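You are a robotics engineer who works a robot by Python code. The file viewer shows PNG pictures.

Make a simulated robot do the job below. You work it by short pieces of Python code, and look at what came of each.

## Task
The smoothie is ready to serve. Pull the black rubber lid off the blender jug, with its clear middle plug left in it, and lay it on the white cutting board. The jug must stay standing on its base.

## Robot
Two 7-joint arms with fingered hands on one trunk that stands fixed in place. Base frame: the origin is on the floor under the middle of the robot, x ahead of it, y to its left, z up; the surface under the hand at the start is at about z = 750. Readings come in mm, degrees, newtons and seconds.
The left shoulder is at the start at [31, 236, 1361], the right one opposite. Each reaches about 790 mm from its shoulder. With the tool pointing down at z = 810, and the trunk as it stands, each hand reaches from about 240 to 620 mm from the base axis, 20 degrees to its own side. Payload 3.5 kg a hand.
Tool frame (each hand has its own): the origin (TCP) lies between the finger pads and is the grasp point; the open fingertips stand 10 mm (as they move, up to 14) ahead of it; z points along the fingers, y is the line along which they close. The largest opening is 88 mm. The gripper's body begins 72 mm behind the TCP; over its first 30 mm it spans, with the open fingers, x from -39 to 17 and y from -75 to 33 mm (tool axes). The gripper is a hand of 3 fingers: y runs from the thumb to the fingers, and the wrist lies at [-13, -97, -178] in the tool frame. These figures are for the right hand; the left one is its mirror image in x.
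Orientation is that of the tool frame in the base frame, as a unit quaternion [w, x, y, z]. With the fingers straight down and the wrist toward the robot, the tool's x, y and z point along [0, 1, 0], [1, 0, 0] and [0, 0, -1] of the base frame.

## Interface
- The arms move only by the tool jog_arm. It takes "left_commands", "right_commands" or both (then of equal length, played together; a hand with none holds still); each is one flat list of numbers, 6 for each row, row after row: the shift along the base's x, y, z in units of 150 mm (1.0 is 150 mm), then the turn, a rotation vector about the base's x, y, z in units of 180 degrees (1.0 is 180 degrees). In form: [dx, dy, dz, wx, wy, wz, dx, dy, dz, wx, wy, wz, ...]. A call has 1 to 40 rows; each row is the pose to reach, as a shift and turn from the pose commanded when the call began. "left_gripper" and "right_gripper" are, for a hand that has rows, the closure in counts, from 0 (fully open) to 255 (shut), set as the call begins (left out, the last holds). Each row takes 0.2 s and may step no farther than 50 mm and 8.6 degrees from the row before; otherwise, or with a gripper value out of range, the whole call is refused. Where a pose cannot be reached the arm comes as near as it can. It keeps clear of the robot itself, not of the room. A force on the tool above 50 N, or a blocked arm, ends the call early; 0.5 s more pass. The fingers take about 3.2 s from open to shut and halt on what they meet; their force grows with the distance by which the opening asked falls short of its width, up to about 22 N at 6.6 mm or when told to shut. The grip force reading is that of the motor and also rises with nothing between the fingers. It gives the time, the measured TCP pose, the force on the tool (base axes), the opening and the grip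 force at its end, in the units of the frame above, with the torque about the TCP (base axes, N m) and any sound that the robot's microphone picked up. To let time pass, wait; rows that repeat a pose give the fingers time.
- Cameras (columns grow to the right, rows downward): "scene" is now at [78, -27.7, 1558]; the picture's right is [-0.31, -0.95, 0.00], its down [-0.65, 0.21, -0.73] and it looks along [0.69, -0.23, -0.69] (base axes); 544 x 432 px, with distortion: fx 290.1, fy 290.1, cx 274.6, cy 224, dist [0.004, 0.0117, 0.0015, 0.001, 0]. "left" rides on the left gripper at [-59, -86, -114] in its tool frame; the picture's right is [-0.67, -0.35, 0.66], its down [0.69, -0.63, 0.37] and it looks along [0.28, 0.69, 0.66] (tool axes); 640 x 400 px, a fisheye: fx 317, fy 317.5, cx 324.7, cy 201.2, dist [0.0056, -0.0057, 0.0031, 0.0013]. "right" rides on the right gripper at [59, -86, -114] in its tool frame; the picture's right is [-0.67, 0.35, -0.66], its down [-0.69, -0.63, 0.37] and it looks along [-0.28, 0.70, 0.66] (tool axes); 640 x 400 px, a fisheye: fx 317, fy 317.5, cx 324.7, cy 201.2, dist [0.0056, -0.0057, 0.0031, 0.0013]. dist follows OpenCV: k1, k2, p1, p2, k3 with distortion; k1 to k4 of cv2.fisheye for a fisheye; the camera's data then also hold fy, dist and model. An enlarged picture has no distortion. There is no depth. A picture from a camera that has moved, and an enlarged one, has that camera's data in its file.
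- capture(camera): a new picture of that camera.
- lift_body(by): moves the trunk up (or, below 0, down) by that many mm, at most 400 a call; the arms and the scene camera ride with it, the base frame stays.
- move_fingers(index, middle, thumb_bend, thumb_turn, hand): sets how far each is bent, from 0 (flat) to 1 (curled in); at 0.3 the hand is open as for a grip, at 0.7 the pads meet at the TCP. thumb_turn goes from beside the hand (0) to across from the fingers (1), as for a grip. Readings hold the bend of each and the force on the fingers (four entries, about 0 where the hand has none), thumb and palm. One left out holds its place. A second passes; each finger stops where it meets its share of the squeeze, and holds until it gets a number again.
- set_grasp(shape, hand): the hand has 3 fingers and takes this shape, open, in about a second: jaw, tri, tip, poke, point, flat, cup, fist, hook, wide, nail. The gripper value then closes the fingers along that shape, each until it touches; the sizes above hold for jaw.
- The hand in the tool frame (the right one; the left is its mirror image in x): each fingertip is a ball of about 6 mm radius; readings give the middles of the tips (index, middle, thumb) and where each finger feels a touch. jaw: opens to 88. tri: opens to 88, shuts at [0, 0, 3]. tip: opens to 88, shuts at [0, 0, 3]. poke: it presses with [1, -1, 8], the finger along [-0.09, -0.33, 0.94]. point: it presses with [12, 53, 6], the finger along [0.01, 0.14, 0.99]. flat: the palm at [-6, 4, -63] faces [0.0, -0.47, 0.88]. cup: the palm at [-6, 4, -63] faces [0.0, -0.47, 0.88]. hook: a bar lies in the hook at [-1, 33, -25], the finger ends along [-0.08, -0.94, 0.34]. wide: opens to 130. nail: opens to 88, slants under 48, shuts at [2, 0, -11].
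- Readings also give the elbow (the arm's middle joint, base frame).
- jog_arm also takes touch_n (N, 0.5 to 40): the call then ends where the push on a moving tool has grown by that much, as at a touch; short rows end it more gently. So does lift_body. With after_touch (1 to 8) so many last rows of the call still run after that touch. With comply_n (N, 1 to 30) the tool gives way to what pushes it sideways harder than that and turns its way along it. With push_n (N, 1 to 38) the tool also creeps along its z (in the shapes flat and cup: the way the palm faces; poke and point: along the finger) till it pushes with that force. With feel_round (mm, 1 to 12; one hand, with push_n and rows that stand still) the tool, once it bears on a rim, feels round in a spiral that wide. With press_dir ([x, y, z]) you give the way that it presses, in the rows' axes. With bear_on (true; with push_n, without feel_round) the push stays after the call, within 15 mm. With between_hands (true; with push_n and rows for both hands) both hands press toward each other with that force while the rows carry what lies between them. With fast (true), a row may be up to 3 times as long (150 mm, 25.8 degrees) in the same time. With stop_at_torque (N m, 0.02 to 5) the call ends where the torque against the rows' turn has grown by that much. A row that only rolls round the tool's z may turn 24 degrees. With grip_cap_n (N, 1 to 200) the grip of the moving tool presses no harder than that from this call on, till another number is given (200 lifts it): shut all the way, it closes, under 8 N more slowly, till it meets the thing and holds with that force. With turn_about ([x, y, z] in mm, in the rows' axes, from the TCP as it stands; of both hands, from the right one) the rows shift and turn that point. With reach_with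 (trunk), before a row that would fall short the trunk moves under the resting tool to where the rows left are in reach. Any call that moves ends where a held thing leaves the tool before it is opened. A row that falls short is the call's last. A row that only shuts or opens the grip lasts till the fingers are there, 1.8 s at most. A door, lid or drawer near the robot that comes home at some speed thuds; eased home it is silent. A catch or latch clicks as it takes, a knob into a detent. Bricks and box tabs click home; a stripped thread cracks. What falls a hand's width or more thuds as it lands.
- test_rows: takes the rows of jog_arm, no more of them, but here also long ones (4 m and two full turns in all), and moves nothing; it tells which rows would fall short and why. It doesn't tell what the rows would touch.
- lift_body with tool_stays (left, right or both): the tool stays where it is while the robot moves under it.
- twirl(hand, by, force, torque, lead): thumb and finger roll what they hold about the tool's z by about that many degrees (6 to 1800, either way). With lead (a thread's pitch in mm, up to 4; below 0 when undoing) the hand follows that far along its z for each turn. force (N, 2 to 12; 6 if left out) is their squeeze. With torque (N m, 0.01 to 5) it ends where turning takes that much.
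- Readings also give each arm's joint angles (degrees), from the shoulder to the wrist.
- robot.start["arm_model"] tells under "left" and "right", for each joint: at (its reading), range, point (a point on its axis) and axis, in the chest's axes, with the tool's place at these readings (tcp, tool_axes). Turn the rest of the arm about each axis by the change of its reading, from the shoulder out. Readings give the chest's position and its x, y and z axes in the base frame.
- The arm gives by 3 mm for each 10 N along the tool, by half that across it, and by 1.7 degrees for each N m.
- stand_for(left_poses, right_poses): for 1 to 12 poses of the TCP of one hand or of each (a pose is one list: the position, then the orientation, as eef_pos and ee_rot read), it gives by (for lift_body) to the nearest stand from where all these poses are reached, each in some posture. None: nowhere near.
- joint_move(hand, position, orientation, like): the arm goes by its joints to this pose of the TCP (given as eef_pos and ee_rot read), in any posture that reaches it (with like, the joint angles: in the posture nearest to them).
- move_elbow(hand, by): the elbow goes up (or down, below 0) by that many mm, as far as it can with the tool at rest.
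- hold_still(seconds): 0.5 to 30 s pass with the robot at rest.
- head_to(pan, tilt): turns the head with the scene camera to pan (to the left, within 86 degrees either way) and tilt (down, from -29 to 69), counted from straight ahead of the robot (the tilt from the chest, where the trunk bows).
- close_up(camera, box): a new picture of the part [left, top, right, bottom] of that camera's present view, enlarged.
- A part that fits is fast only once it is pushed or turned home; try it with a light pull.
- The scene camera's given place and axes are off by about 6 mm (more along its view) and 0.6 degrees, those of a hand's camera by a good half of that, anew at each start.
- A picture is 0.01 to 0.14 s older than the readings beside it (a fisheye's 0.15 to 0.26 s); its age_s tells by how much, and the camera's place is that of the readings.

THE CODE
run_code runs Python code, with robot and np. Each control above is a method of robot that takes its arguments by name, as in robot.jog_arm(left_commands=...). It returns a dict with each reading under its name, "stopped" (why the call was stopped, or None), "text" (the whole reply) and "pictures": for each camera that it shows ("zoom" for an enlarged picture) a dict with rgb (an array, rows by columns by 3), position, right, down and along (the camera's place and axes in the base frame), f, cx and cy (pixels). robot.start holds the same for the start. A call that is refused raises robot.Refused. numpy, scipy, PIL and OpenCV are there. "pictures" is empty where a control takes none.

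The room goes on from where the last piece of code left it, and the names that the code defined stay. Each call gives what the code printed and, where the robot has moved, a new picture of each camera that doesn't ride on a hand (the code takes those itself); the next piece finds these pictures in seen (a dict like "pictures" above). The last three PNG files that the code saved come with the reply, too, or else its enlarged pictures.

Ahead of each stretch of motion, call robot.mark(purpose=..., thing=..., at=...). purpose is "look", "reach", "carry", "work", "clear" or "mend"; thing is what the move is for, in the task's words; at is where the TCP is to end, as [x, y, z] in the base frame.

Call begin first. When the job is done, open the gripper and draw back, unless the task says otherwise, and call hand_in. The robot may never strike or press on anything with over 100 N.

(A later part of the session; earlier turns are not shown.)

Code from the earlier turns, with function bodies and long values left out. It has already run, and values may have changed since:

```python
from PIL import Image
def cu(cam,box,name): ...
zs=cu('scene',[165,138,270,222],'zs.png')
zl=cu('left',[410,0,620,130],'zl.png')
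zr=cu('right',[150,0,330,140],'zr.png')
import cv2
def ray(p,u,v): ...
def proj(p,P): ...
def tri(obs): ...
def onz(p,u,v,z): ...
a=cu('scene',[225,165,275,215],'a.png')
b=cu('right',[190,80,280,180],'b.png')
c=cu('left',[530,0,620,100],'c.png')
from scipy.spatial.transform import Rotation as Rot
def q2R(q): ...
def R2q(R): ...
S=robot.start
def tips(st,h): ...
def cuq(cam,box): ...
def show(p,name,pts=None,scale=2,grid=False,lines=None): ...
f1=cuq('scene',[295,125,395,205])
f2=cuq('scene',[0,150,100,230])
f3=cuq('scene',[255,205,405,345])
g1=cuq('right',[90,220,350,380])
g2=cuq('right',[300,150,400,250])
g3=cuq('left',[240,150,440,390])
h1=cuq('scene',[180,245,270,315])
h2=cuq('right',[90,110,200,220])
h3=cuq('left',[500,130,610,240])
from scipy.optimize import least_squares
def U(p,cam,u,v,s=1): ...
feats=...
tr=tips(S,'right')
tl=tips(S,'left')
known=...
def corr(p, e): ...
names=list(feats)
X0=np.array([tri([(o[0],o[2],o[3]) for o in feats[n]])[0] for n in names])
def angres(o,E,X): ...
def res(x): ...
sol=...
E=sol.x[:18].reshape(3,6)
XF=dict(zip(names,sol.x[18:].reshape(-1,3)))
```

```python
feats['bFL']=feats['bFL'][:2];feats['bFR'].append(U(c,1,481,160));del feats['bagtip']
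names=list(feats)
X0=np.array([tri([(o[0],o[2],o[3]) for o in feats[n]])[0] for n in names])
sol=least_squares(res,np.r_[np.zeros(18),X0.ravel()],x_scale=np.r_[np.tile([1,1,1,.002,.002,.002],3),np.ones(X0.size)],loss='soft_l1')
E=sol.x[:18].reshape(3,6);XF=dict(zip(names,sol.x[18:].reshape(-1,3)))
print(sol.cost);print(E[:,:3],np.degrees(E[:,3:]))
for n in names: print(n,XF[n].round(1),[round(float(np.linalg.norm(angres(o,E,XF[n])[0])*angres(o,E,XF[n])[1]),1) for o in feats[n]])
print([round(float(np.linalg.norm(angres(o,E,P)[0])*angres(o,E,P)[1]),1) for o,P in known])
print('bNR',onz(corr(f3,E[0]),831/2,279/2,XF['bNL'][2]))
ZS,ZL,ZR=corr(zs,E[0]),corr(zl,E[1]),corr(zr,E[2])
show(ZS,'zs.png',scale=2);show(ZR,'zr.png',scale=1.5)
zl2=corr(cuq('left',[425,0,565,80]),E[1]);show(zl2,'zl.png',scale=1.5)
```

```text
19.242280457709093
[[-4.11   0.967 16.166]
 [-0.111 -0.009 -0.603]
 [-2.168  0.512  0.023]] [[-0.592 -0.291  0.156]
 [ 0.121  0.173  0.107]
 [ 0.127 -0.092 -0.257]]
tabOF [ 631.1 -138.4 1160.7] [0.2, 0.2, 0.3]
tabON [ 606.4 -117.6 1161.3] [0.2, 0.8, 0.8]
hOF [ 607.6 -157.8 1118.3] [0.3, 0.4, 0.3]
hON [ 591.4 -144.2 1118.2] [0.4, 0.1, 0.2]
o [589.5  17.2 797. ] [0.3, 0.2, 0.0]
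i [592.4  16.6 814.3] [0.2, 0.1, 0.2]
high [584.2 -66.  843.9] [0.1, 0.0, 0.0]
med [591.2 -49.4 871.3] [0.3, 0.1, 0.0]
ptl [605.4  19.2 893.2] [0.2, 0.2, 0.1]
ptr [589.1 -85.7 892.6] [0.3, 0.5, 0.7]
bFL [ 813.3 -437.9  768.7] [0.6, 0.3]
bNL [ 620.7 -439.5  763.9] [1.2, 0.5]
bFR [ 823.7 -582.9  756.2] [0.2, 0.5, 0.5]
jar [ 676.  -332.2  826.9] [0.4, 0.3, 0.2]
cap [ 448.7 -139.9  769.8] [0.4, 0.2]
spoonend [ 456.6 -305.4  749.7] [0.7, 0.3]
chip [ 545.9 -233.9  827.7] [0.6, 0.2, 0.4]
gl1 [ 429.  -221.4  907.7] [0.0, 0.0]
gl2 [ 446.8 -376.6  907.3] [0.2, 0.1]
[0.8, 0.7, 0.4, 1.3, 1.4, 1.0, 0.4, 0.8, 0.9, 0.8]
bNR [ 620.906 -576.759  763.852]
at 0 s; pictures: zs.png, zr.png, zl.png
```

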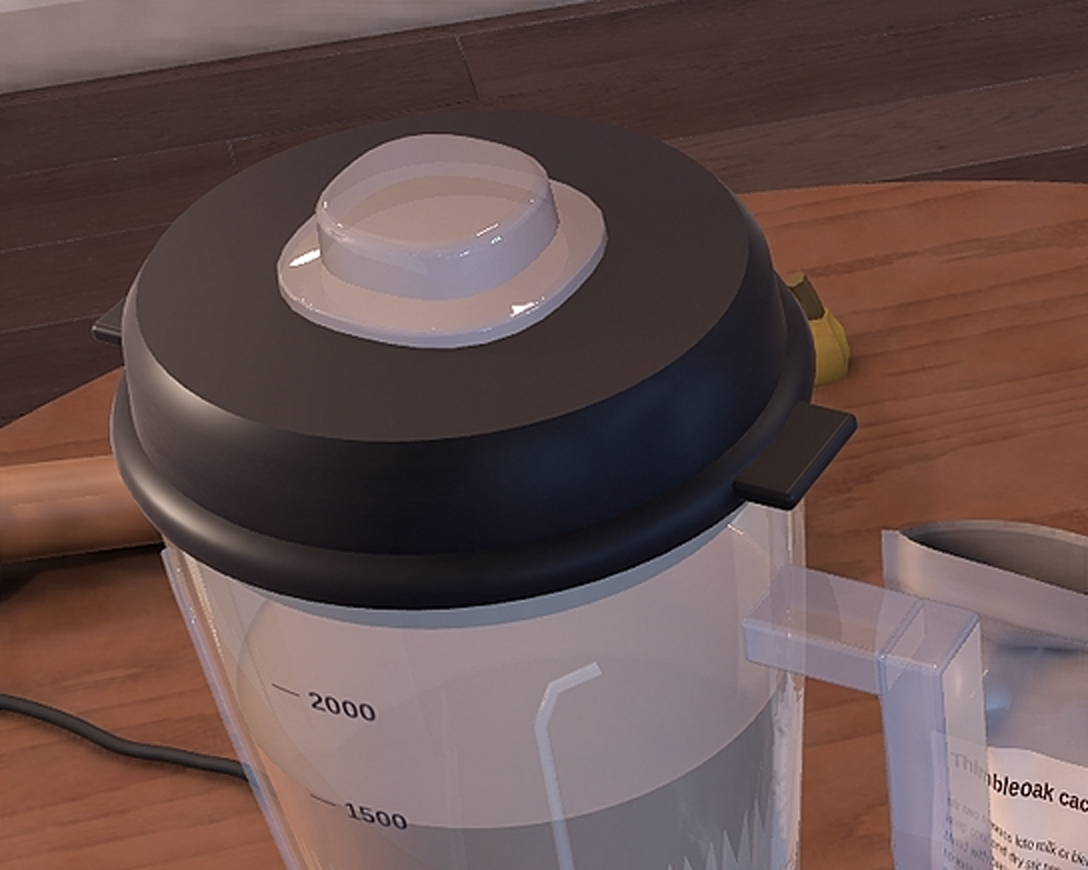

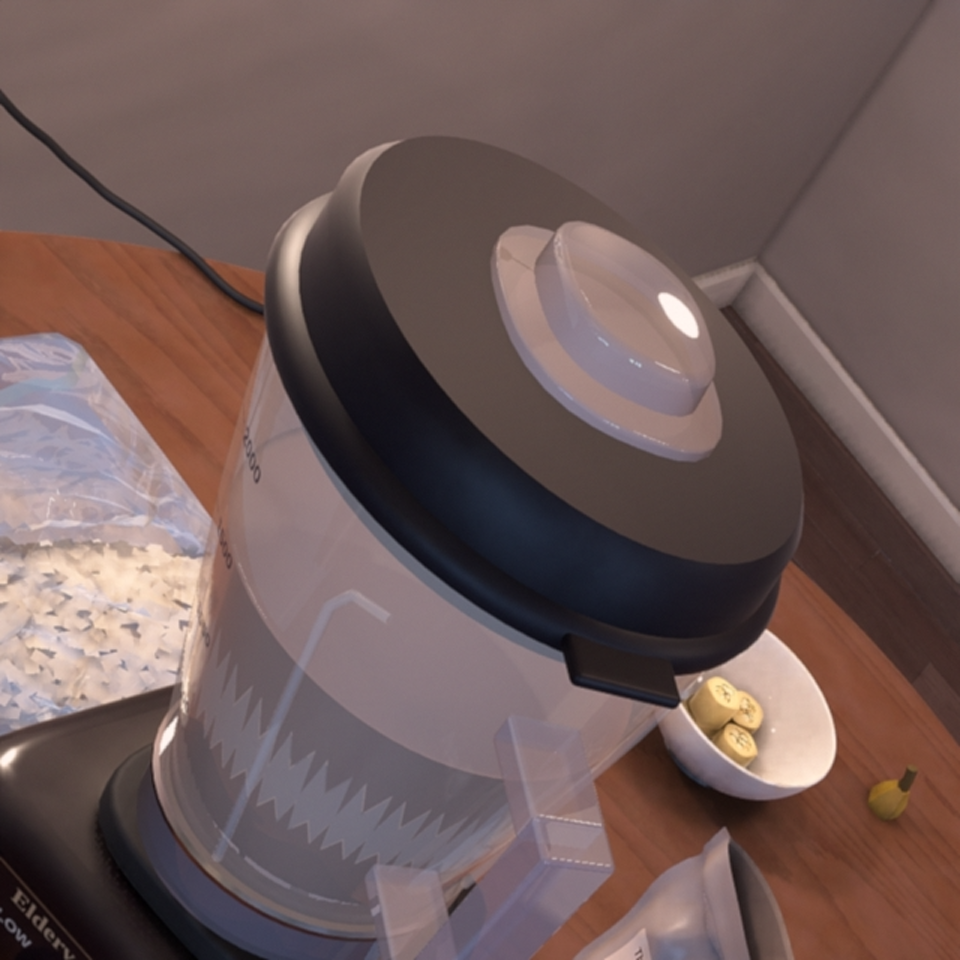

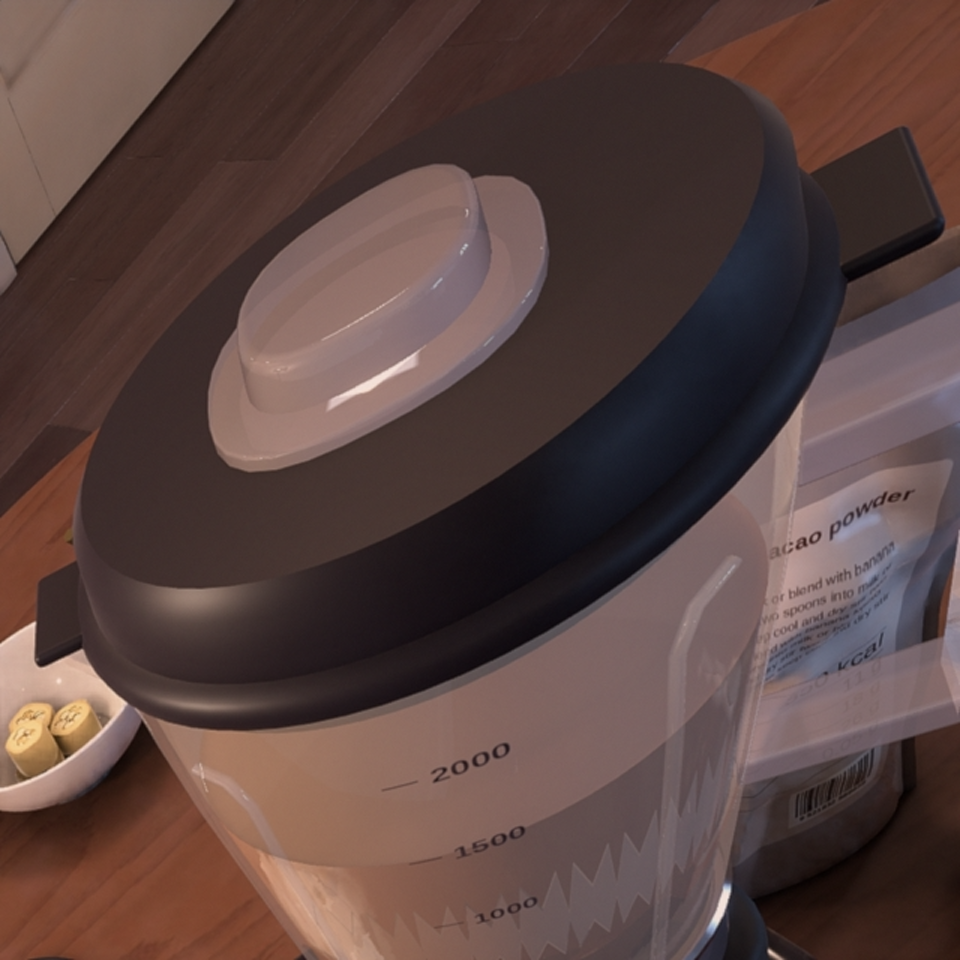

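```python
def fitcirc(obs,x0):
    def r(x):
        out=[]
        for p,s,pts in obs:
            for u,v in pts:
                P=onz(p,(u+.5)/s-.5,(v+.5)/s-.5,x[2]);out.append(np.hypot(*(P[:2]-x[:2]))-x[3])
        return out
    so=least_squares(r,x0);return so.x.round(1),np.abs(so.fun).max().round(2)
top=fitcirc([(ZS,2,[(137,305),(165,368),(260,425),(370,441),(500,429),(640,379),(720,315),(748,245),(700,165),(600,122),(250,162)]),
 (ZR,1.5,[(361,205),(385,300),(450,400),(550,500),(650,553),(720,563),(780,548),(803,490),(770,390),(540,167),(430,136)]),
 (zl2,1.5,[(80,520),(110,574),(190,588),(330,560),(500,477),(650,355),(735,240),(764,150),(730,80),(660,62),(150,335)])],[675,-58,1190,68])
print('top',top)
bead=fitcirc([(ZS,2,[(111,430),(150,520),(260,588),(410,609),(560,590),(680,543),(815,350)]),
 (ZR,1.5,[(264,290),(290,400),(370,515),(470,603),(550,645),(740,655),(778,590)]),
 (zl2,1.5,[(130,702),(240,730),(400,700),(560,623),(700,517),(800,400),(843,290)])],[675,-58,1160,75])
print('bead',bead)
fl=fitcirc([(ZS,2,[(277,270),(310,320),(440,348),(560,308),(607,235),(580,190)]),
 (ZR,1.5,[(491,270),(520,355),(600,430),(690,461),(721,425),(525,226)]),
 (zl2,1.5,[(207,400),(245,471),(350,443),(470,367),(548,255),(515,177)])],[675,-58,1190,35])
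print('flange',fl)
pt=fitcirc([(ZS,2,[(317,205),(350,160),(435,134),(520,150),(549,185),(490,232),(410,250),(345,235)]),
 (ZR,1.5,[(556,240),(580,221),(660,265),(712,345),(700,385),(635,363),(575,310)]),
 (zl2,1.5,[(239,330),(280,250),(440,164),(475,200),(440,265),(340,330),(270,365)])],[675,-58,1205,25])
print('plug top',pt)
sk=fitcirc([(ZS,2,[(135,440),(200,510),(300,546),(410,555),(560,535),(680,480),(770,395)]),
 (ZR,1.5,[(301,280),(330,390),(420,510),(520,592),(600,628),(700,638)]),
 (zl2,1.5,[(130,665),(240,683),(400,647),(560,563),(700,435),(790,290)])],[675,-58,1165,72])
print('skirt low',sk)
print('far tab corner',tri([(ZS,93/2,326/2),(zl2,35/1.5,657/1.5)]))
print('tab inner near',tri([(ZS,735/2,480/2),(ZR,569/1.5,636/1.5)]))
print('tab bottom near',tri([(ZS,794/2,507/2),(ZR,572/1.5,684/1.5),(zl2,941/1.5,237/1.5)]))
print('handle root near',tri([(ZS,744/2,620/2),(ZR,510/1.5,717/1.5)]))
print('handle bottom outer near',tri([(corr(b,E[2]),124,603),(corr(c,E[1]),309,505)]))
for p_,s_,pts in [(ZS,2,[(317,205),(350,160),(435,134),(520,150),(549,185),(490,232),(410,250),(345,235)]),(ZR,1.5,[(556,240),(580,221),(660,265),(712,345),(700,385),(635,363),(575,310)])]:
    for u,v in pts:
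        P=onz(p_,u/s_,v/s_,pt[0][2])[:2]-top[0][:2];print(round(np.degrees(np.arctan2(P[1],P[0]))),round(np.hypot(*P),1),end='; ')
```

```text
top (array([ 676.9,  -59.7, 1188.5,   66.3]), np.float64(3.49))
bead (array([ 676.6,  -59.8, 1155.4,   78.5]), np.float64(1.44))
flange (array([ 675.7,  -59.7, 1191.9,   35.7]), np.float64(1.84))
plug top (array([ 675.5,  -60. , 1207.2,   23.7]), np.float64(3.79))
skirt low (array([ 677.9,  -59.6, 1162.6,   72. ]), np.float64(2.71))
far tab corner (array([ 720.412,   18.777, 1161.84 ]), array([0.274, 0.274]))
tab inner near (array([ 615.691, -107.935, 1161.138]), array([0.356, 0.356]))
tab bottom near (array([ 606.38 , -117.901, 1157.96 ]), array([0.633, 0.226, 0.46 ]))
handle root near (array([ 621.363, -107.072, 1118.677]), array([0.23, 0.23]))
handle bottom outer near (array([ 590.997, -144.123, 1004.554]), array([0.135, 0.135]))
88 24.3; 41 22.9; -10 22.7; -65 22.8; -106 25.0; -157 23.3; 161 24.6; 123 24.0; 123 24.6; 85 23.8; 20 21.7; -50 21.9; -101 25.3; -149 26.7; 174 28.6;
at 0 s; pictures: none, as the robot has not moved
```

```python
C=np.array([676.5,-59.7])
def rect(p,z,c=C,half=110,s=3):
    g=np.arange(-half*s,half*s)/s
    YY,XX=np.meshgrid(c[1]-g,c[0]-g)
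    uv=proj(p,np.stack([XX.ravel(),YY.ravel(),np.full(XX.size,z)],1)).astype(np.float32)
    return cv2.remap(np.ascontiguousarray(p['rgb']),uv[:,0].reshape(XX.shape),uv[:,1].reshape(XX.shape),cv2.INTER_LINEAR)
ims=[rect(p,1188.5,s=2) for p in (ZS,zl2,ZR)]
im=np.concatenate(ims,1); im=(255*(im/255.)**0.6).astype(np.uint8)
Image.fromarray(im).save('rect.png')
def prof(obs,z):
    o=[]
    for p_,s_,pts in obs:
        for u,v in pts:
            P=onz(p_,(u+.5)/s_-.5,(v+.5)/s_-.5,z)[:2]-C;o.append((round(np.degrees(np.arctan2(P[1],P[0]))),round(float(np.hypot(*P)),1)))
    print(sorted(o))
prof([(ZS,2,[(137,305),(165,368),(260,425),(370,441),(500,429),(640,379),(720,315),(748,245),(700,165),(600,122),(250,162)]),
 (ZR,1.5,[(361,205),(385,300),(450,400),(550,500),(650,553),(720,563),(780,548),(803,490),(770,390),(540,167),(430,136)]),
 (zl2,1.5,[(80,520),(110,574),(190,588),(330,560),(500,477),(650,355),(735,240),(764,150),(730,80),(660,62),(150,335)])],1188.5)
prof([(ZS,2,[(135,440),(200,510),(300,546),(410,555),(560,535),(680,480),(770,395)]),
 (ZR,1.5,[(301,280),(330,390),(420,510),(520,592),(600,628),(700,638)]),
 (zl2,1.5,[(130,665),(240,683),(400,647),(560,563),(700,435),(790,290)])],1162.6)
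qd=[0,0.7071,0.7071,0]
for P in ([676,-60,1200],[720,-509,810],[720,-509,900]):
    r=robot.stand_for(right_poses=[P+qd]);print(P,r['text'])
```

```text
[(-179, 65.1), (-178, 66.7), (-157, 66.1), (-157, 69.0), (-151, 64.7), (-138, 66.3), (-134, 67.7), (-126, 65.0), (-115, 66.3), (-113, 65.4), (-102, 65.7), (-97, 66.2), (-87, 66.0), (-69, 65.8), (-58, 66.3), (-41, 66.1), (-24, 65.2), (3, 70.2), (32, 68.1), (54, 65.7), (57, 66.0), (80, 66.8), (85, 66.0), (86, 66.3), (104, 65.3), (109, 65.7), (128, 65.8), (131, 65.5), (137, 66.4), (154, 65.8), (157, 66.6), (158, 65.9), (177, 66.6)]
[(-176, 72.3), (-173, 69.9), (-172, 69.1), (-153, 73.4), (-148, 68.8), (-144, 70.6), (-135, 72.4), (-118, 70.6), (-106, 71.2), (82, 72.1), (95, 73.4), (110, 70.2), (120, 72.1), (129, 71.4), (138, 70.5), (142, 70.8), (157, 71.7), (162, 69.8), (163, 70.6)]
[676, -60, 1200] by: None
[720, -509, 810] by: -400.0
[720, -509, 900] by: None
at 0 s; pictures: scene, rect.png
```

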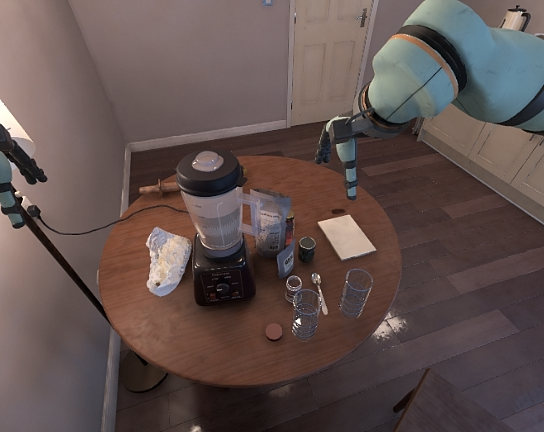

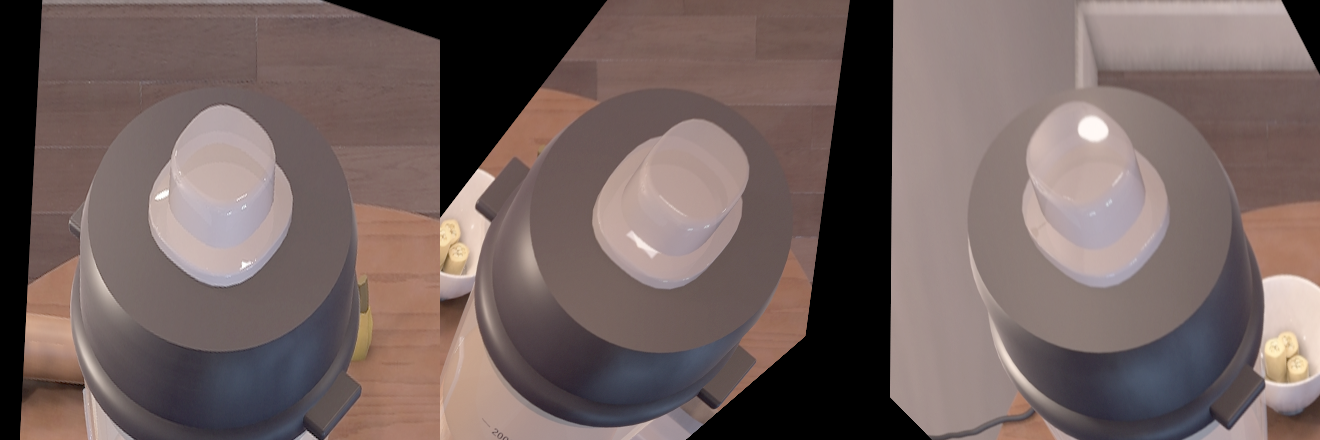

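```python
F1=corr(f1,E[0]);G1=corr(g1,E[2]);G2=corr(g2,E[2])
Rr=q2R(S['right_ee_rot']);pr=np.array(S['right_eef_pos'])
for n,o in {'DIP':[(F1,235/2,339/2),(G2,281,189)],'PIP':[(F1,260/2,241/2),(G2,419,122)],'thIP':[(F1,556/2,648/2),(G1,769/1.5,467/1.5)],
            'thscrew1':[(F1,634/2,501/2),(G1,911/1.5,485/1.5)],'thscrew2':[(F1,638/2,568/2),(G1,860/1.5,514/1.5)]}.items():
    X,e=tri(o);print(n,((X-pr)@Rr).round(1),e.round(1))
def Rtool(head,tilt,roll=0):
    R0=np.array([[0,1,0],[1,0,0],[0,0,-1.]]).T
    return Rot.from_euler('z',head,degrees=True).as_matrix()@Rot.from_euler('y',-tilt,degrees=True).as_matrix()@R0@Rot.from_euler('y',roll,degrees=True).as_matrix()
def row(p0,R0,p,R): return list((np.array(p)-p0)/150)+list(Rot.from_matrix(R@R0.T).as_rotvec()/np.pi)
for head in (5,20,50):
  for tilt in (10,20,30):
    d=np.array([np.cos(np.radians(head)),np.sin(np.radians(head))])
    P=list(C-27*d)+[1180]
    print(head,tilt,robot.stand_for(right_poses=[[float(x) for x in P]+R2q(Rtool(head,tilt))])['text'],'|',robot.test_rows(right_commands=[float(x) for x in row(pr,Rr,P,Rtool(head,tilt))])['text'])
for head in (-5,-20,-40):
  for tilt in (10,20,30):
    d=np.array([np.cos(np.radians(head)),np.sin(np.radians(head))])
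    P=list(np.array([720,-509])-27*d)+[800]
    print(head,tilt,robot.stand_for(right_poses=[[float(x) for x in P]+R2q(Rtool(head,tilt))])['text'])
```

```text
DIP [ 11.8  44.4 -10.6] [0.2 0.2]
PIP [ 13.4  37.1 -30.6] [0.2 0.2]
thIP [  8.8 -45.5 -16.8] [0.1 0.1]
thscrew1 [  2.4 -45.9 -37.5] [0.1 0.1]
thscrew2 [  1.5 -48.4 -29.1] [0.2 0.2]
5 10 by: -100.0 | every row is in reach
right fingertips at the last pose, as now bent (base frame): [[697.0, -53.0, 1188.0], [699.0, -67.0, 1187.0], [600.0, -67.0, 1171.0]]
5 20 by: -100.0 | every row is in reach
right fingertips at the last pose, as now bent (base frame): [[695.0, -54.0, 1196.0], [698.0, -67.0, 1195.0], [603.0, -67.0, 1163.0]]
5 30 by: -100.0 | right hand would fall short: row 1 (row 1: joint 5 at its end (1 is at the shoulder); short by 25.0 mm and 3.0 degrees; another posture of the arm reaches the last pose; with reach_with the robot looks for a place from which the rows are in reach)
right fingertips at the last pose, as now bent (base frame): [[692.0, -54.0, 1204.0], [694.0, -68.0, 1203.0], [607.0, -66.0, 1155.0]]
20 10 by: -100.0 | every row is in reach
right fingertips at the last pose, as now bent (base frame): [[695.0, -48.0, 1188.0], [700.0, -61.0, 1187.0], [605.0, -86.0, 1171.0]]
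20 20 by: -100.0 | every row is in reach
right fingertips at the last pose, as now bent (base frame): [[693.0, -49.0, 1196.0], [699.0, -62.0, 1195.0], [607.0, -85.0, 1163.0]]
20 30 by: -100.0 | right hand would fall short: row 1 (row 1: joint 5 at its end (1 is at the shoulder); short by 34.0 mm and 4.0 degrees; another posture of the arm reaches the last pose; with reach_with the robot looks for a place from which the rows are in reach)
right fingertips at the last pose, as now bent (base frame): [[690.0, -50.0, 1204.0], [696.0, -63.0, 1203.0], [610.0, -84.0, 1155.0]]
50 10 by: -100.0 | right hand would fall short: row 1 (row 1: joint 7 at its end (1 is at the shoulder); short by 89.0 mm and 14.0 degrees; another posture of the arm reaches the last pose; with reach_with the robot looks for a place from which the rows are in reach)
right fingertips at the last pose, as now bent (base frame): [[686.0, -41.0, 1188.0], [697.0, -49.0, 1187.0], [627.0, -119.0, 1171.0]]
50 20 by: -200.0 | right hand would fall short: row 1 (row 1: joint 7 at its end (1 is at the shoulder); short by 72.0 mm and 13.0 degrees; another posture of the arm reaches the last pose; with reach_with the robot looks for a place from which the rows are in reach)
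right fingertips at the last pose, as now bent (base frame): [[685.0, -42.0, 1196.0], [696.0, -50.0, 1195.0], [629.0, -117.0, 1163.0]]
50 30 by: -200.0 | every row is in reach
right fingertips at the last pose, as now bent (base frame): [[683.0, -45.0, 1204.0], [694.0, -52.0, 1203.0], [631.0, -114.0, 1155.0]]
-5 10 by: -400.0
-5 20 by: -400.0
-5 30 by: -400.0
-20 10 by: -400.0
-20 20 by: -400.0
-20 30 by: -400.0
-40 10 by: -400.0
-40 20 by: -400.0
-40 30 by: -400.0
at 0 s; pictures: scene
```

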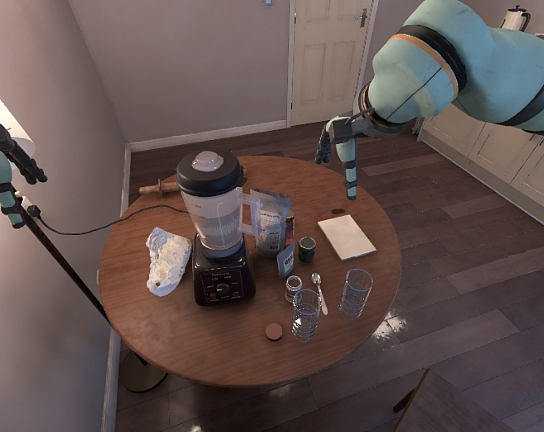

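```python
AM=S['arm_model']
def fk(h,q,ch=None,pts=False):
    m=AM[h];Rm=np.eye(3);t=np.zeros(3);PP=[]
    for i in range(7):
        ax=np.array(m['axis'][i]);ax=ax/np.linalg.norm(ax);pt_=np.array(m['point'][i])
        PP.append(Rm@pt_+t)
        Ri=Rot.from_rotvec(ax*np.radians(q[i]-m['at'][i])).as_matrix()
        t=t+Rm@(pt_-Ri@pt_);Rm=Rm@Ri
    p=Rm@np.array(m['tcp'])+t;Rt=Rm@np.array(m['tool_axes']).T
    if ch is None: ch=CH
    if pts: return np.array(PP)@ch[1].T+ch[0]
    return ch[1]@p+ch[0],ch[1]@Rt
def chest(st): return np.array(st['chest position']),np.array(st['chest axes']).T
CH=chest(S)
print(fk('right',S['right_joint angles']))
def ik(h,p,R,q0,ch=None,w=0.02):
    rg=np.array(AM[h]['range'])
    def r(q):
        pp,RR=fk(h,q,ch);return np.r_[pp-p,200*Rot.from_matrix(RR@R.T).as_rotvec(),w*(q-q0)]
    so=least_squares(r,np.clip(q0,rg[:,0]+1,rg[:,1]-1),bounds=(rg[:,0],rg[:,1]))
    return so.x,np.linalg.norm(so.fun[:6])
fl_=lambda v:[float(x) for x in v]
for head in (-40,5,25,50):
  for tilt,roll in ((0,0),(6,0),(6,12),(6,-12),(6,20),(6,-20)):
    P=list(C)+[1203];R_=Rtool(head,tilt,roll)
    wr=np.array(P)+R_@[-13,-97,-178]
    print(head,tilt,roll,round(np.linalg.norm(wr-[31,-237,1361])),robot.stand_for(right_poses=[fl_(P)+R2q(R_)])['text'],robot.stand_for(right_poses=[fl_(P)+R2q(R_),fl_(np.array(P)+[0,0,45])+R2q(R_)])['text'],'|',robot.test_rows(right_commands=fl_(row(pr,Rr,P,R_)))['text'].split('\n')[0][:260])
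```

```text
(array([ 411.208, -230.383, 1294.151]), array([[-0.001,  1.   ,  0.002],
       [ 1.   ,  0.001,  0.   ],
       [ 0.   ,  0.002, -1.   ]]))
-40 0 0 608 by: None by: None | right hand would fall short: row 1 (row 1: the arm is stretched; short by 16.0 mm and 2.0 degrees; no clear posture reaches the last pose from here; it does with the tool turned by [23.0, -19.0, 0.0] degrees about the base axes; with reach_with the robot looks
-40 6 0 600 by: None by: None | right hand would fall short: row 1 (row 1: the arm is stretched; short by 7.0 mm and 1.0 degrees; no clear posture reaches the last pose from here; it does with the tool turned by [23.0, -19.0, 3.0] degrees about the base axes; with reach_with the robot looks 
-40 6 12 567 by: None by: None | every row is in reach
-40 6 -12 633 by: None by: None | right hand would fall short: row 1 (row 1: the arm is stretched; short by 33.0 mm and 4.0 degrees; no clear posture reaches the last pose from here; with reach_with the robot looks for a place from which the rows are in reach)
-40 6 20 547 by: 0.0 by: 0.0 | every row is in reach
-40 6 -20 656 by: None by: None | right hand would fall short: row 1 (row 1: the arm is stretched; short by 51.0 mm and 8.0 degrees; no clear posture reaches the last pose from here; with reach_with the robot looks for a place from which the rows are in reach)
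5 0 0 572 by: None by: None | every row is in reach
5 6 0 554 by: 0.0 by: 0.0 | every row is in reach
5 6 12 549 by: 0.0 by: 0.0 | every row is in reach
5 6 -12 563 by: None by: None | every row is in reach
5 6 20 547 by: -100.0 by: 0.0 | every row is in reach
5 6 -20 570 by: None by: None | every row is in reach
25 0 0 577 by: None by: None | right hand would fall short: row 1 (row 1: joint 7 at its end (1 is at the shoulder); short by 31.0 mm and 2.0 degrees; another posture of the arm reaches the last pose; with reach_with the robot looks for a place from which the rows are in reach)
25 6 0 559 by: 0.0 by: None | every row is in reach
25 6 12 569 by: None by: None | right hand would fall short: row 1 (row 1: joint 7 at its end (1 is at the shoulder); short by 32.0 mm and 3.0 degrees; another posture of the arm reaches the last pose; with reach_with the robot looks for a place from which the rows are in reach)
25 6 -12 552 by: 0.0 by: 0.0 | every row is in reach
25 6 20 577 by: None by: None | right hand would fall short: row 1 (row 1: joint 7 at its end (1 is at the shoulder); short by 51.0 mm and 5.0 degrees; another posture of the arm reaches the last pose; with reach_with the robot looks for a place from which the rows are in reach)
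25 6 -20 549 by: 0.0 by: 0.0 | every row is in reach
50 0 0 601 by: None by: None | right hand would fall short: row 1 (row 1: joint 7 at its end (1 is at the shoulder); short by 121.0 mm and 18.0 degrees; no clear posture reaches the last pose from here; it does with the tool turned by [23.0, -19.0, 0.0] degrees about the base axes; with rea
50 6 0 587 by: None by: None | right hand would fall short: row 1 (row 1: joint 7 at its end (1 is at the shoulder); short by 109.0 mm and 16.0 degrees; another posture of the arm reaches the last pose; with reach_with the robot looks for a place from which the rows are in reach)
50 6 12 613 by: None by: None | right hand would fall short: row 1 (row 1: joint 7 at its end (1 is at the shoulder); short by 134.0 mm and 22.0 degrees; no clear posture reaches the last pose from here; it does with the tool turned by [3.0, -29.0, -7.0] degrees about the base axes; with rea
50 6 -12 563 by: None by: None | right hand would fall short: row 1 (row 1: joint 7 at its end (1 is at the shoulder); short by 74.0 mm and 11.0 degrees; another posture of the arm reaches the last pose; with reach_with the robot looks for a place from which the rows are in reach)
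50 6 20 630 by: None by: None | right hand would fall short: row 1 (row 1: joint 7 at its end (1 is at the shoulder); short by 146.0 mm and 25.0 degrees; no clear posture reaches the last pose from here; it does with the tool turned by [2.0, -28.0, -9.0] degrees about the base axes; with rea
50 6 -20 548 by: 0.0 by: 0.0 | right hand would fall short: row 1 (row 1: joint 7 at its end (1 is at the shoulder); short by 44.0 mm and 7.0 degrees; another posture of the arm reaches the last pose; with reach_with the robot looks for a place from which the rows are in reach)
at 0 s; pictures: scene
```

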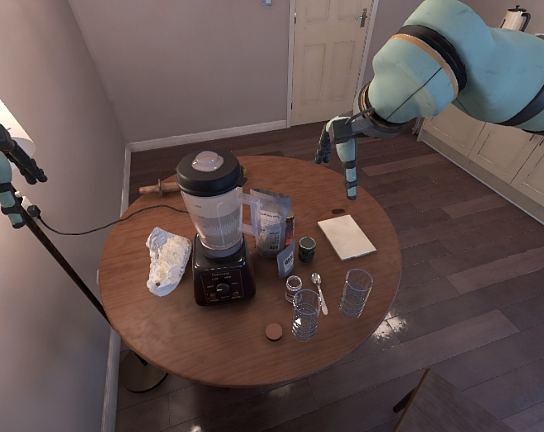

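```python
def camproj(cam,P):
    k={'scene':0,'left':1,'right':2}[cam]
    p=corr(robot.capture(camera=cam)['pictures'][cam],E[k]);return p,proj(p,P)
def zoomat(cam,P,half):
    k={'scene':0,'left':1,'right':2}[cam]
    p,uv=camproj(cam,P);u,v=uv[0];H,W=p['rgb'].shape[:2]
    box=[max(0,u-half),max(0,v-half*(0.8 if k==0 else 1)),min(W,u+half),min(H,v+half*(0.8 if k==0 else 1))]
    return corr(cuq(cam,[int(round(x)) for x in box]),E[k])
def squ(a_,z,n=2.6,c=C,ang=49.8):
    t=np.linspace(0,2*np.pi,73);r=a_/(abs(np.cos(t))**n+abs(np.sin(t))**n)**(1/n);t=t+np.radians(ang)
    return np.stack([c[0]+r*np.cos(t),c[1]+r*np.sin(t),np.full(t.size,z)],1)
PP=np.r_[C,1198]
ls=[squ(23,1192),squ(22.5,1206.5),squ(33.5,1188.5)]
p1=zoomat('scene',PP,22);p2=zoomat('right',PP,32);p3=zoomat('left',PP,36)
show(p1,'p1.png',scale=1.5,lines=ls);show(p2,'p2.png',scale=1.3,lines=ls);show(p3,'p3.png',scale=1.3,lines=ls)
```

```text
at 0 s; pictures: p1.png, p2.png, p3.png
```

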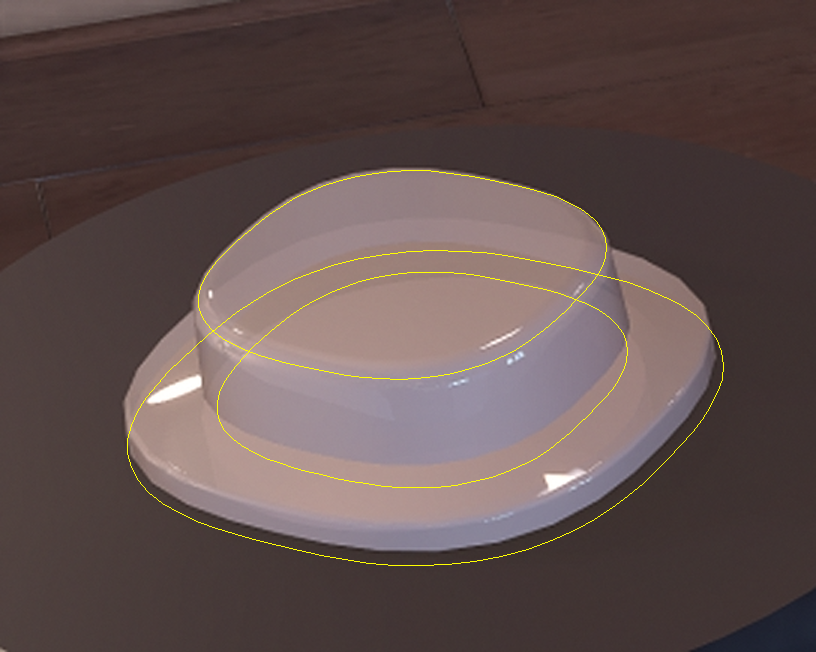

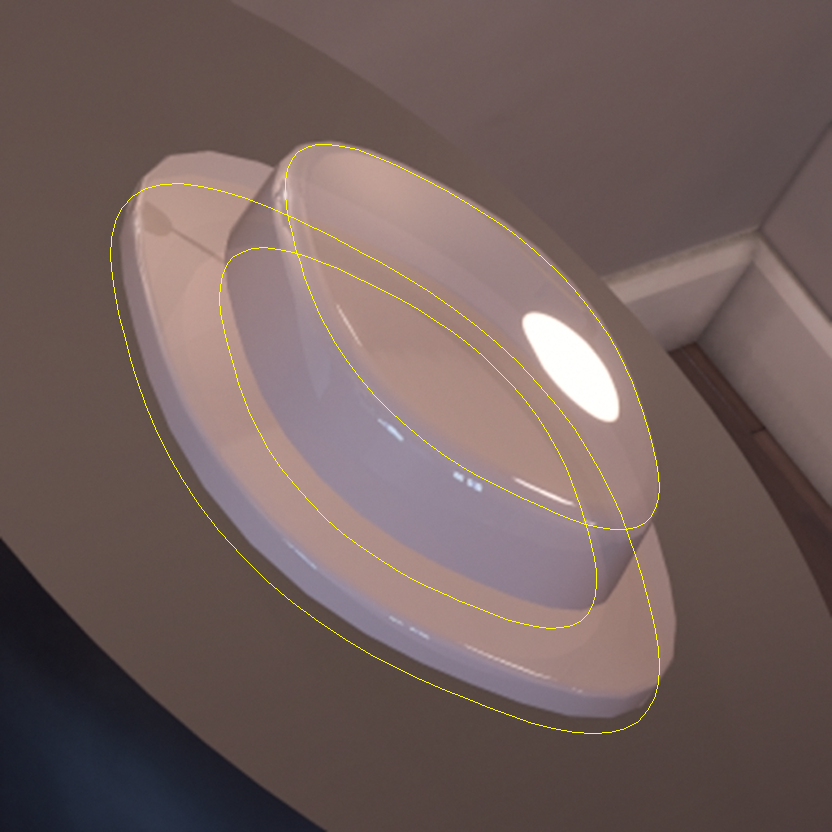

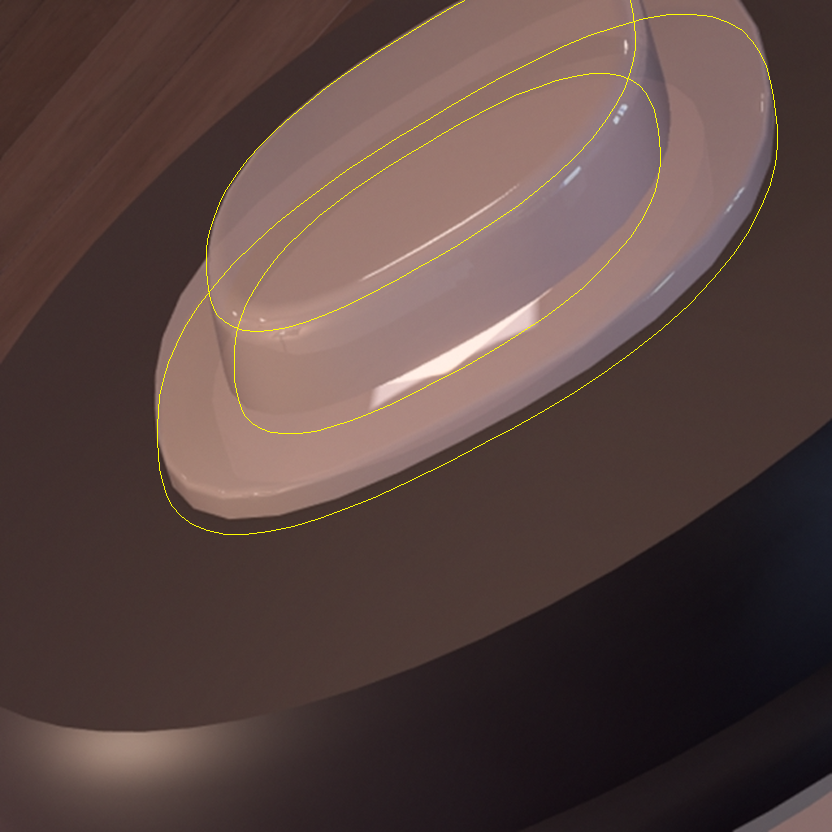

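```python
def tang(p,u,v,s):
    o,d=ray(p,(u+.5)/s-.5,(v+.5)/s-.5);t=((C-o[:2])@d[:2])/(d[:2]@d[:2]);P=o+t*d
    return round(float(np.hypot(*(P[:2]-C))),1),round(float(P[2]),1)
print('jug wall',tang(ZS,803,520,2),tang(ZS,804,700,2),tang(ZS,168,548,2),tang(ZR,262,350,1.5),tang(ZR,215,510,1.5),tang(zl2,800,430,1.5),tang(zl2,150,722,1.5))
print('bead',tang(ZS,111,430,2),tang(ZS,816,360,2),tang(ZR,266,270,1.5),tang(zl2,842,270,1.5))
def oncyl(p,u,v,s,r):
    o,d=ray(p,(u+.5)/s-.5,(v+.5)/s-.5);w=o[:2]-C;A=d[:2]@d[:2];B=w@d[:2];t=(-B-np.sqrt(B*B-A*(w@w-r*r)))/A;return (o+t*d).round(1)
for r_ in (62,66,69): print('inner skirt',r_,oncyl(ZS,410,628,2,r_),oncyl(ZR,470,617,1.5,r_))
ANG=np.radians(49.8);IN=np.array([np.cos(ANG),np.sin(ANG),0]);TG=np.array([np.sin(ANG),-np.cos(ANG),0]);UP=np.array([0,0,1.])
C3=np.r_[C,0]
def loc(P): P=np.array(P)-C3;return np.stack([-P@IN,P@TG,P@UP],-1).round(1)
def W(r,t,z): return C3-r*IN+t*TG+z*UP
A_,B_,C_=corr(a,E[0]),corr(b,E[2]),corr(c,E[1])
for n in ('tabOF','tabON','hOF','hON'): print(n,loc(XF[n]))
print('bar inner near top',loc(tri([(A_,271,315),(B_,318,309)])[0]))
print('arm root bottom',loc(tri([(A_,160,319),(B_,260,202)])[0]))
def Rpalmup(head,pitch):
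    h,p=np.radians([head,pitch]);z=np.array([np.cos(h)*np.cos(p),np.sin(h)*np.cos(p),-np.sin(p)]);x=np.array([np.sin(h),-np.cos(h),0]);return np.stack([x,np.cross(z,x),z],1)
def Rleft(head,pitch):
    h,p=np.radians([head,pitch]);z=np.array([np.cos(h)*np.cos(p),np.sin(h)*np.cos(p),-np.sin(p)]);y=np.array([-np.sin(h),np.cos(h),0]);return np.stack([np.cross(y,z),y,z],1)
rng=np.random.default_rng(0)
def sols(h,p,R,n=14):
    out=[];q00=np.array(S[h+'_joint angles'])
    for k in range(n):
        q0=q00.copy()
        if k: q0[4:]=rng.uniform(-160,160,3)
        q,e=ik(h,p,R,q0,w=np.r_[.02,.02,.02,.001,.001,.001,.001])
        if e<2 and not any(np.abs(q-o).max()<25 for o in out): out.append(q);print('  ',q.round(0),round(e,1),'elbow',fk(h,q,pts=True)[3].round(0))
    return out
pl=np.array(S['left_eef_pos']);Rl=q2R(S['left_ee_rot'])
for pitch in (0,10):
    R_=Rpalmup(49.8,pitch);P=W(84,0,1159);print('right',pitch,np.degrees(Rot.from_matrix(R_@Rr.T).as_rotvec()));sols('right',P,R_)
    print(robot.test_rows(right_commands=fl_(row(pr,Rr,P,R_)))['text'])
for head,pitch in ((-40,20),(-40,30),(-48,25),(-40,40)):
    R_=Rleft(head,pitch);P=W(112.5,0,1065);print('left',head,pitch,np.degrees(Rot.from_matrix(R_@Rl.T).as_rotvec()));sols('left',P,R_,8)
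    print(robot.test_rows(left_commands=fl_(row(pl,Rl,P,R_)))['text'])
```

```text
jug wall (71.6, 1111.3) (67.3, 1055.0) (73.0, 1132.2) (72.4, 1128.4) (68.5, 1067.4) (72.1, 1121.6) (71.3, 1125.3)
bead (77.6, 1166.1) (78.2, 1156.6) (77.9, 1151.5) (77.6, 1157.9)
inner skirt 62 [ 619.9  -34.5 1136.5] [ 619.4  -83.8 1136.1]
inner skirt 66 [ 615.5  -34.4 1139.9] [ 615.5  -84.9 1139.6]
inner skirt 69 [ 612.3  -34.4 1142.4] [ 612.6  -85.8 1142.3]
tabOF [  89.4   16.1 1160.7]
tabON [  89.5  -16.2 1161.3]
hOF [ 119.4   10.6 1118.3]
hON [ 119.5  -10.4 1118.2]
bar inner near top [ 105.1  -10.7 1118.5]
arm root bottom [  70.9  -10.6 1106.3]
right 0 [ 97.5    45.258 -97.776]
   [  59.   51.  -59.   83. -101.   40.  -27.] 0.0 elbow [ 263. -415. 1281.]
   [ 64.  53. -67.  83. 103. -34. 172.] 0.0 elbow [ 267. -417. 1301.]
every row is in reach
right fingertips at the last pose, as now bent (base frame): [[627.0, -126.0, 1111.0], [617.0, -117.0, 1110.0], [623.0, -124.0, 1210.0]]
right 10 [  87.528   40.629 -104.612]
   [  63.   49.  -58.   80. -109.   56.  -27.] 0.0 elbow [ 276. -402. 1292.]
   [ 83.  54. -92.  81. 118. -33. 172.] 0.0 elbow [ 289. -395. 1377.]
every row is in reach
right fingertips at the last pose, as now bent (base frame): [[621.0, -133.0, 1111.0], [611.0, -123.0, 1110.0], [628.0, -117.0, 1209.0]]
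left -40 20 [-65.224 -30.575  43.569]
   [ 47. -20. -29.  41. -46. -54. 172.] 0.0 elbow [ 211.   92. 1163.]
   [ 60.  -9. -67.  42. 135.  68. -25.] 0.0 elbow [ 257.  120. 1196.]
left hand would fall short: row 1 (row 1: the arm would meet the robot's body; short by 9.0 mm and 2.0 degrees; the last pose is in reach with the trunk moved by -50.0 mm; with reach_with the robot looks for a place from which the rows are in reach)
left fingertips at the last pose, as now bent (base frame): [[637.0, -110.0, 1070.0], [634.0, -107.0, 1057.0], [571.0, -184.0, 1066.0]]
left -40 30 [-55.946 -26.255  45.317]
   [ 58. -12. -52.  43.  -6. -69. 172.] 0.0 elbow [ 251.  111. 1193.]
   [ 64.  -9. -66.  43. 147.  72. -40.] 0.0 elbow [ 266.  117. 1211.]
   [  88.  -10. -118.   43. -164.   66.  -10.] 0.0 elbow [ 288.   88. 1297.]
every row is in reach
left fingertips at the last pose, as now bent (base frame): [[637.0, -111.0, 1070.0], [633.0, -106.0, 1057.0], [571.0, -184.0, 1066.0]]
left -48 25 [-61.889 -23.915  37.411]
   [ 55.  -6. -57.  50. -10. -59. 172.] 0.0 elbow [ 257.  144. 1180.]
   [  66.   -1.  -79.   50.    8.  -64. -172.] 0.0 elbow [ 285.  150. 1220.]
   [  94.  -10. -134.   50. -164.   57.   13.] 0.0 elbow [ 292.   87. 1319.]
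   [ 61.  -3. -68.  50. 146.  62. -34.] 0.0 elbow [ 272.  149. 1199.]
every row is in reach
left fingertips at the last pose, as now bent (base frame): [[641.0, -115.0, 1070.0], [639.0, -111.0, 1057.0], [566.0, -180.0, 1066.0]]
left -40 40 [-46.645 -21.923  46.777]
   [ 68. -11. -64.  39.  19. -75. 169.] 0.0 elbow [ 270.  103. 1230.]
   [ 68. -11. -63.  39. 156.  75. -53.] 0.0 elbow [ 270.  103. 1230.]
   [  85.   -9. -103.   39. -164.   69.  -32.] 0.0 elbow [ 288.   92. 1289.]
every row is in reach
left fingertips at the last pose, as now bent (base frame): [[637.0, -111.0, 1069.0], [632.0, -105.0, 1057.0], [571.0, -184.0, 1066.0]]
at 0 s; pictures: scene
```

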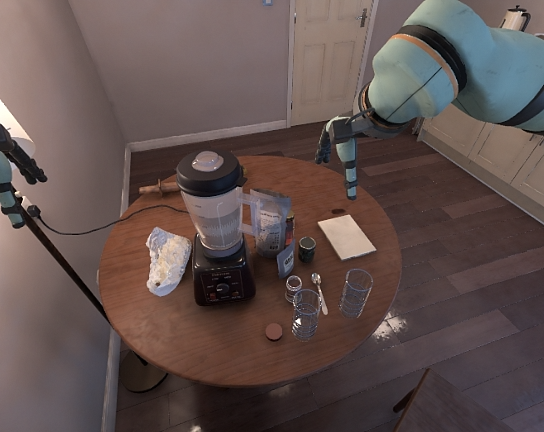

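```python
def bez(Ps,s):
    Ps=[np.array(p,float) for p in Ps]
    while len(Ps)>1: Ps=[(1-s)*a_+s*b_ for a_,b_ in zip(Ps,Ps[1:])]
    return Ps[0]
def ease(n,k=0.22):
    t=(np.arange(n)+.5)/n;v=np.minimum(1,np.minimum(t,1-t)/k);return np.cumsum(v)/v.sum()
def slerp(R0,R1,s): return Rot.from_rotvec(Rot.from_matrix(R1@R0.T).as_rotvec()*s).as_matrix()@R0
def path(Ps,R0,R1,n): return [(bez(Ps,s),slerp(R0,R1,s)) for s in ease(n)]
def rows(p0,R0,poses): return fl_(np.concatenate([row(p0,R0,p,R) for p,R in poses]))
RR=Rpalmup(49.8,-3);PR=W(84.5,1,1159)
RL=Rleft(-47,23)@Rot.from_euler('z',8,degrees=True).as_matrix();PL=W(112.3,0,1048)
print('left y axis',RL[:,1])
preR=PR-28*IN+3*UP;preL=PL-42*RL[:,2]
n=24
pathR=path([pr,pr+[40,0,-40],preR-70*IN+25*UP,preR],Rr,RR,n)
pathL=path([pl,pl+[-10,-70,-60],preL-110*RL[:,2]+[-25,-10,0],preL],Rl,RL,n)
def handpts(h,p,R,op):
    sx=1 if h=='right' else -1
    Q=[([5,op/2+6,3],7),([-9,op/2+6,3],7),([0,-op/2-6.5,3],7),([8,27,-60],10),([-14,27,-60],10),([0,-28,-60],16),([-11,0,-90],30),([-11,-45,-95],32),([59,-86,-114],16),([66,-103,-130],16),([-13,-64,-134],45),([-13,-97,-178],50)]
    return np.array([p+R@(np.array(q)*[sx,1,1]) for q,_ in Q]),np.array([r for _,r in Q])
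def jugclear(Pp,rad):
    rj=np.interp(Pp[:,2],[900,940,1150,1151,1190,1191,1215,1260],[130,62,74,78,70,40,30,0]);return (np.hypot(*(Pp[:,:2]-C).T)-rj-rad).min()
for i,((p1_,R1_),(p2_,R2_)) in enumerate(zip(pathR+[(PR,RR)],pathL+[(PL,RL)])):
    a1,r1=handpts('right',p1_,R1_,max(26,88-5*i));a2,r2=handpts('left',p2_,R2_,max(42,88-5*i))
    dd=(np.linalg.norm(a1[:,None]-a2[None],axis=2)-r1[:,None]-r2[None]).min()
    if i%2==0 or i>20: print(i,p1_.round(0),p2_.round(0),'jug R/L',round(jugclear(a1,r1)),round(jugclear(a2,r2)),'hands',round(dd))
print(robot.test_rows(right_commands=rows(pr,Rr,pathR+[(PR,RR),(PR+60*UP,RR)]),left_commands=rows(pl,Rl,pathL+[(PL,RL),(PL,RL)]))['text'])
for hd in (0,15,30):
  for pit in (15,25):
    d=np.array([np.cos(np.radians(hd)),np.sin(np.radians(hd)),0])
    print(hd,pit,robot.stand_for(right_poses=[fl_(np.array([720,-509,782])-84*d)+R2q(Rpalmup(hd,pit))])['text'])
```

```text
left y axis [0.761 0.636 0.128]
0 [ 413. -229. 1291.] [ 493.  195. 1295.] jug R/L 263 276 hands 271
2 [ 418. -229. 1286.] [ 491.  186. 1287.] jug R/L 264 272 hands 264
4 [ 430. -228. 1275.] [ 490.  165. 1270.] jug R/L 261 259 hands 254
6 [ 449. -224. 1260.] [ 489.  132. 1244.] jug R/L 244 228 hands 248
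8 [ 471. -219. 1245.] [ 490.   96. 1217.] jug R/L 219 187 hands 250
10 [ 494. -212. 1229.] [ 493.   57. 1188.] jug R/L 190 127 hands 228
12 [ 518. -203. 1213.] [ 500.   17. 1159.] jug R/L 163 88 hands 199
14 [ 542. -192. 1199.] [ 511.  -21. 1132.] jug R/L 105 66 hands 164
16 [ 565. -180. 1185.] [ 526.  -56. 1106.] jug R/L 79 47 hands 125
18 [ 585. -165. 1173.] [ 546.  -88. 1084.] jug R/L 52 29 hands 91
20 [ 598. -153. 1166.] [ 565. -108. 1071.] jug R/L 38 18 hands 71
21 [ 602. -149. 1164.] [ 572. -113. 1067.] jug R/L 32 14 hands 68
22 [ 604. -147. 1162.] [ 576. -116. 1065.] jug R/L 29 12 hands 66
23 [ 605. -146. 1162.] [ 578. -117. 1064.] jug R/L 28 11 hands 65
24 [ 623. -125. 1159.] [ 604. -145. 1048.] jug R/L 0 10 hands 46
every row is in reach
left fingertips at the last pose, as now bent (base frame): [[642.0, -117.0, 1059.0], [641.0, -112.0, 1046.0], [565.0, -178.0, 1042.0]]
right fingertips at the last pose, as now bent (base frame): [[629.0, -125.0, 1171.0], [619.0, -116.0, 1170.0], [621.0, -127.0, 1270.0]]
0 15 by: -300.0
0 25 by: -400.0
15 15 by: -400.0
15 25 by: -400.0
30 15 by: -400.0
30 25 by: -400.0
at 0 s; pictures: scene
```

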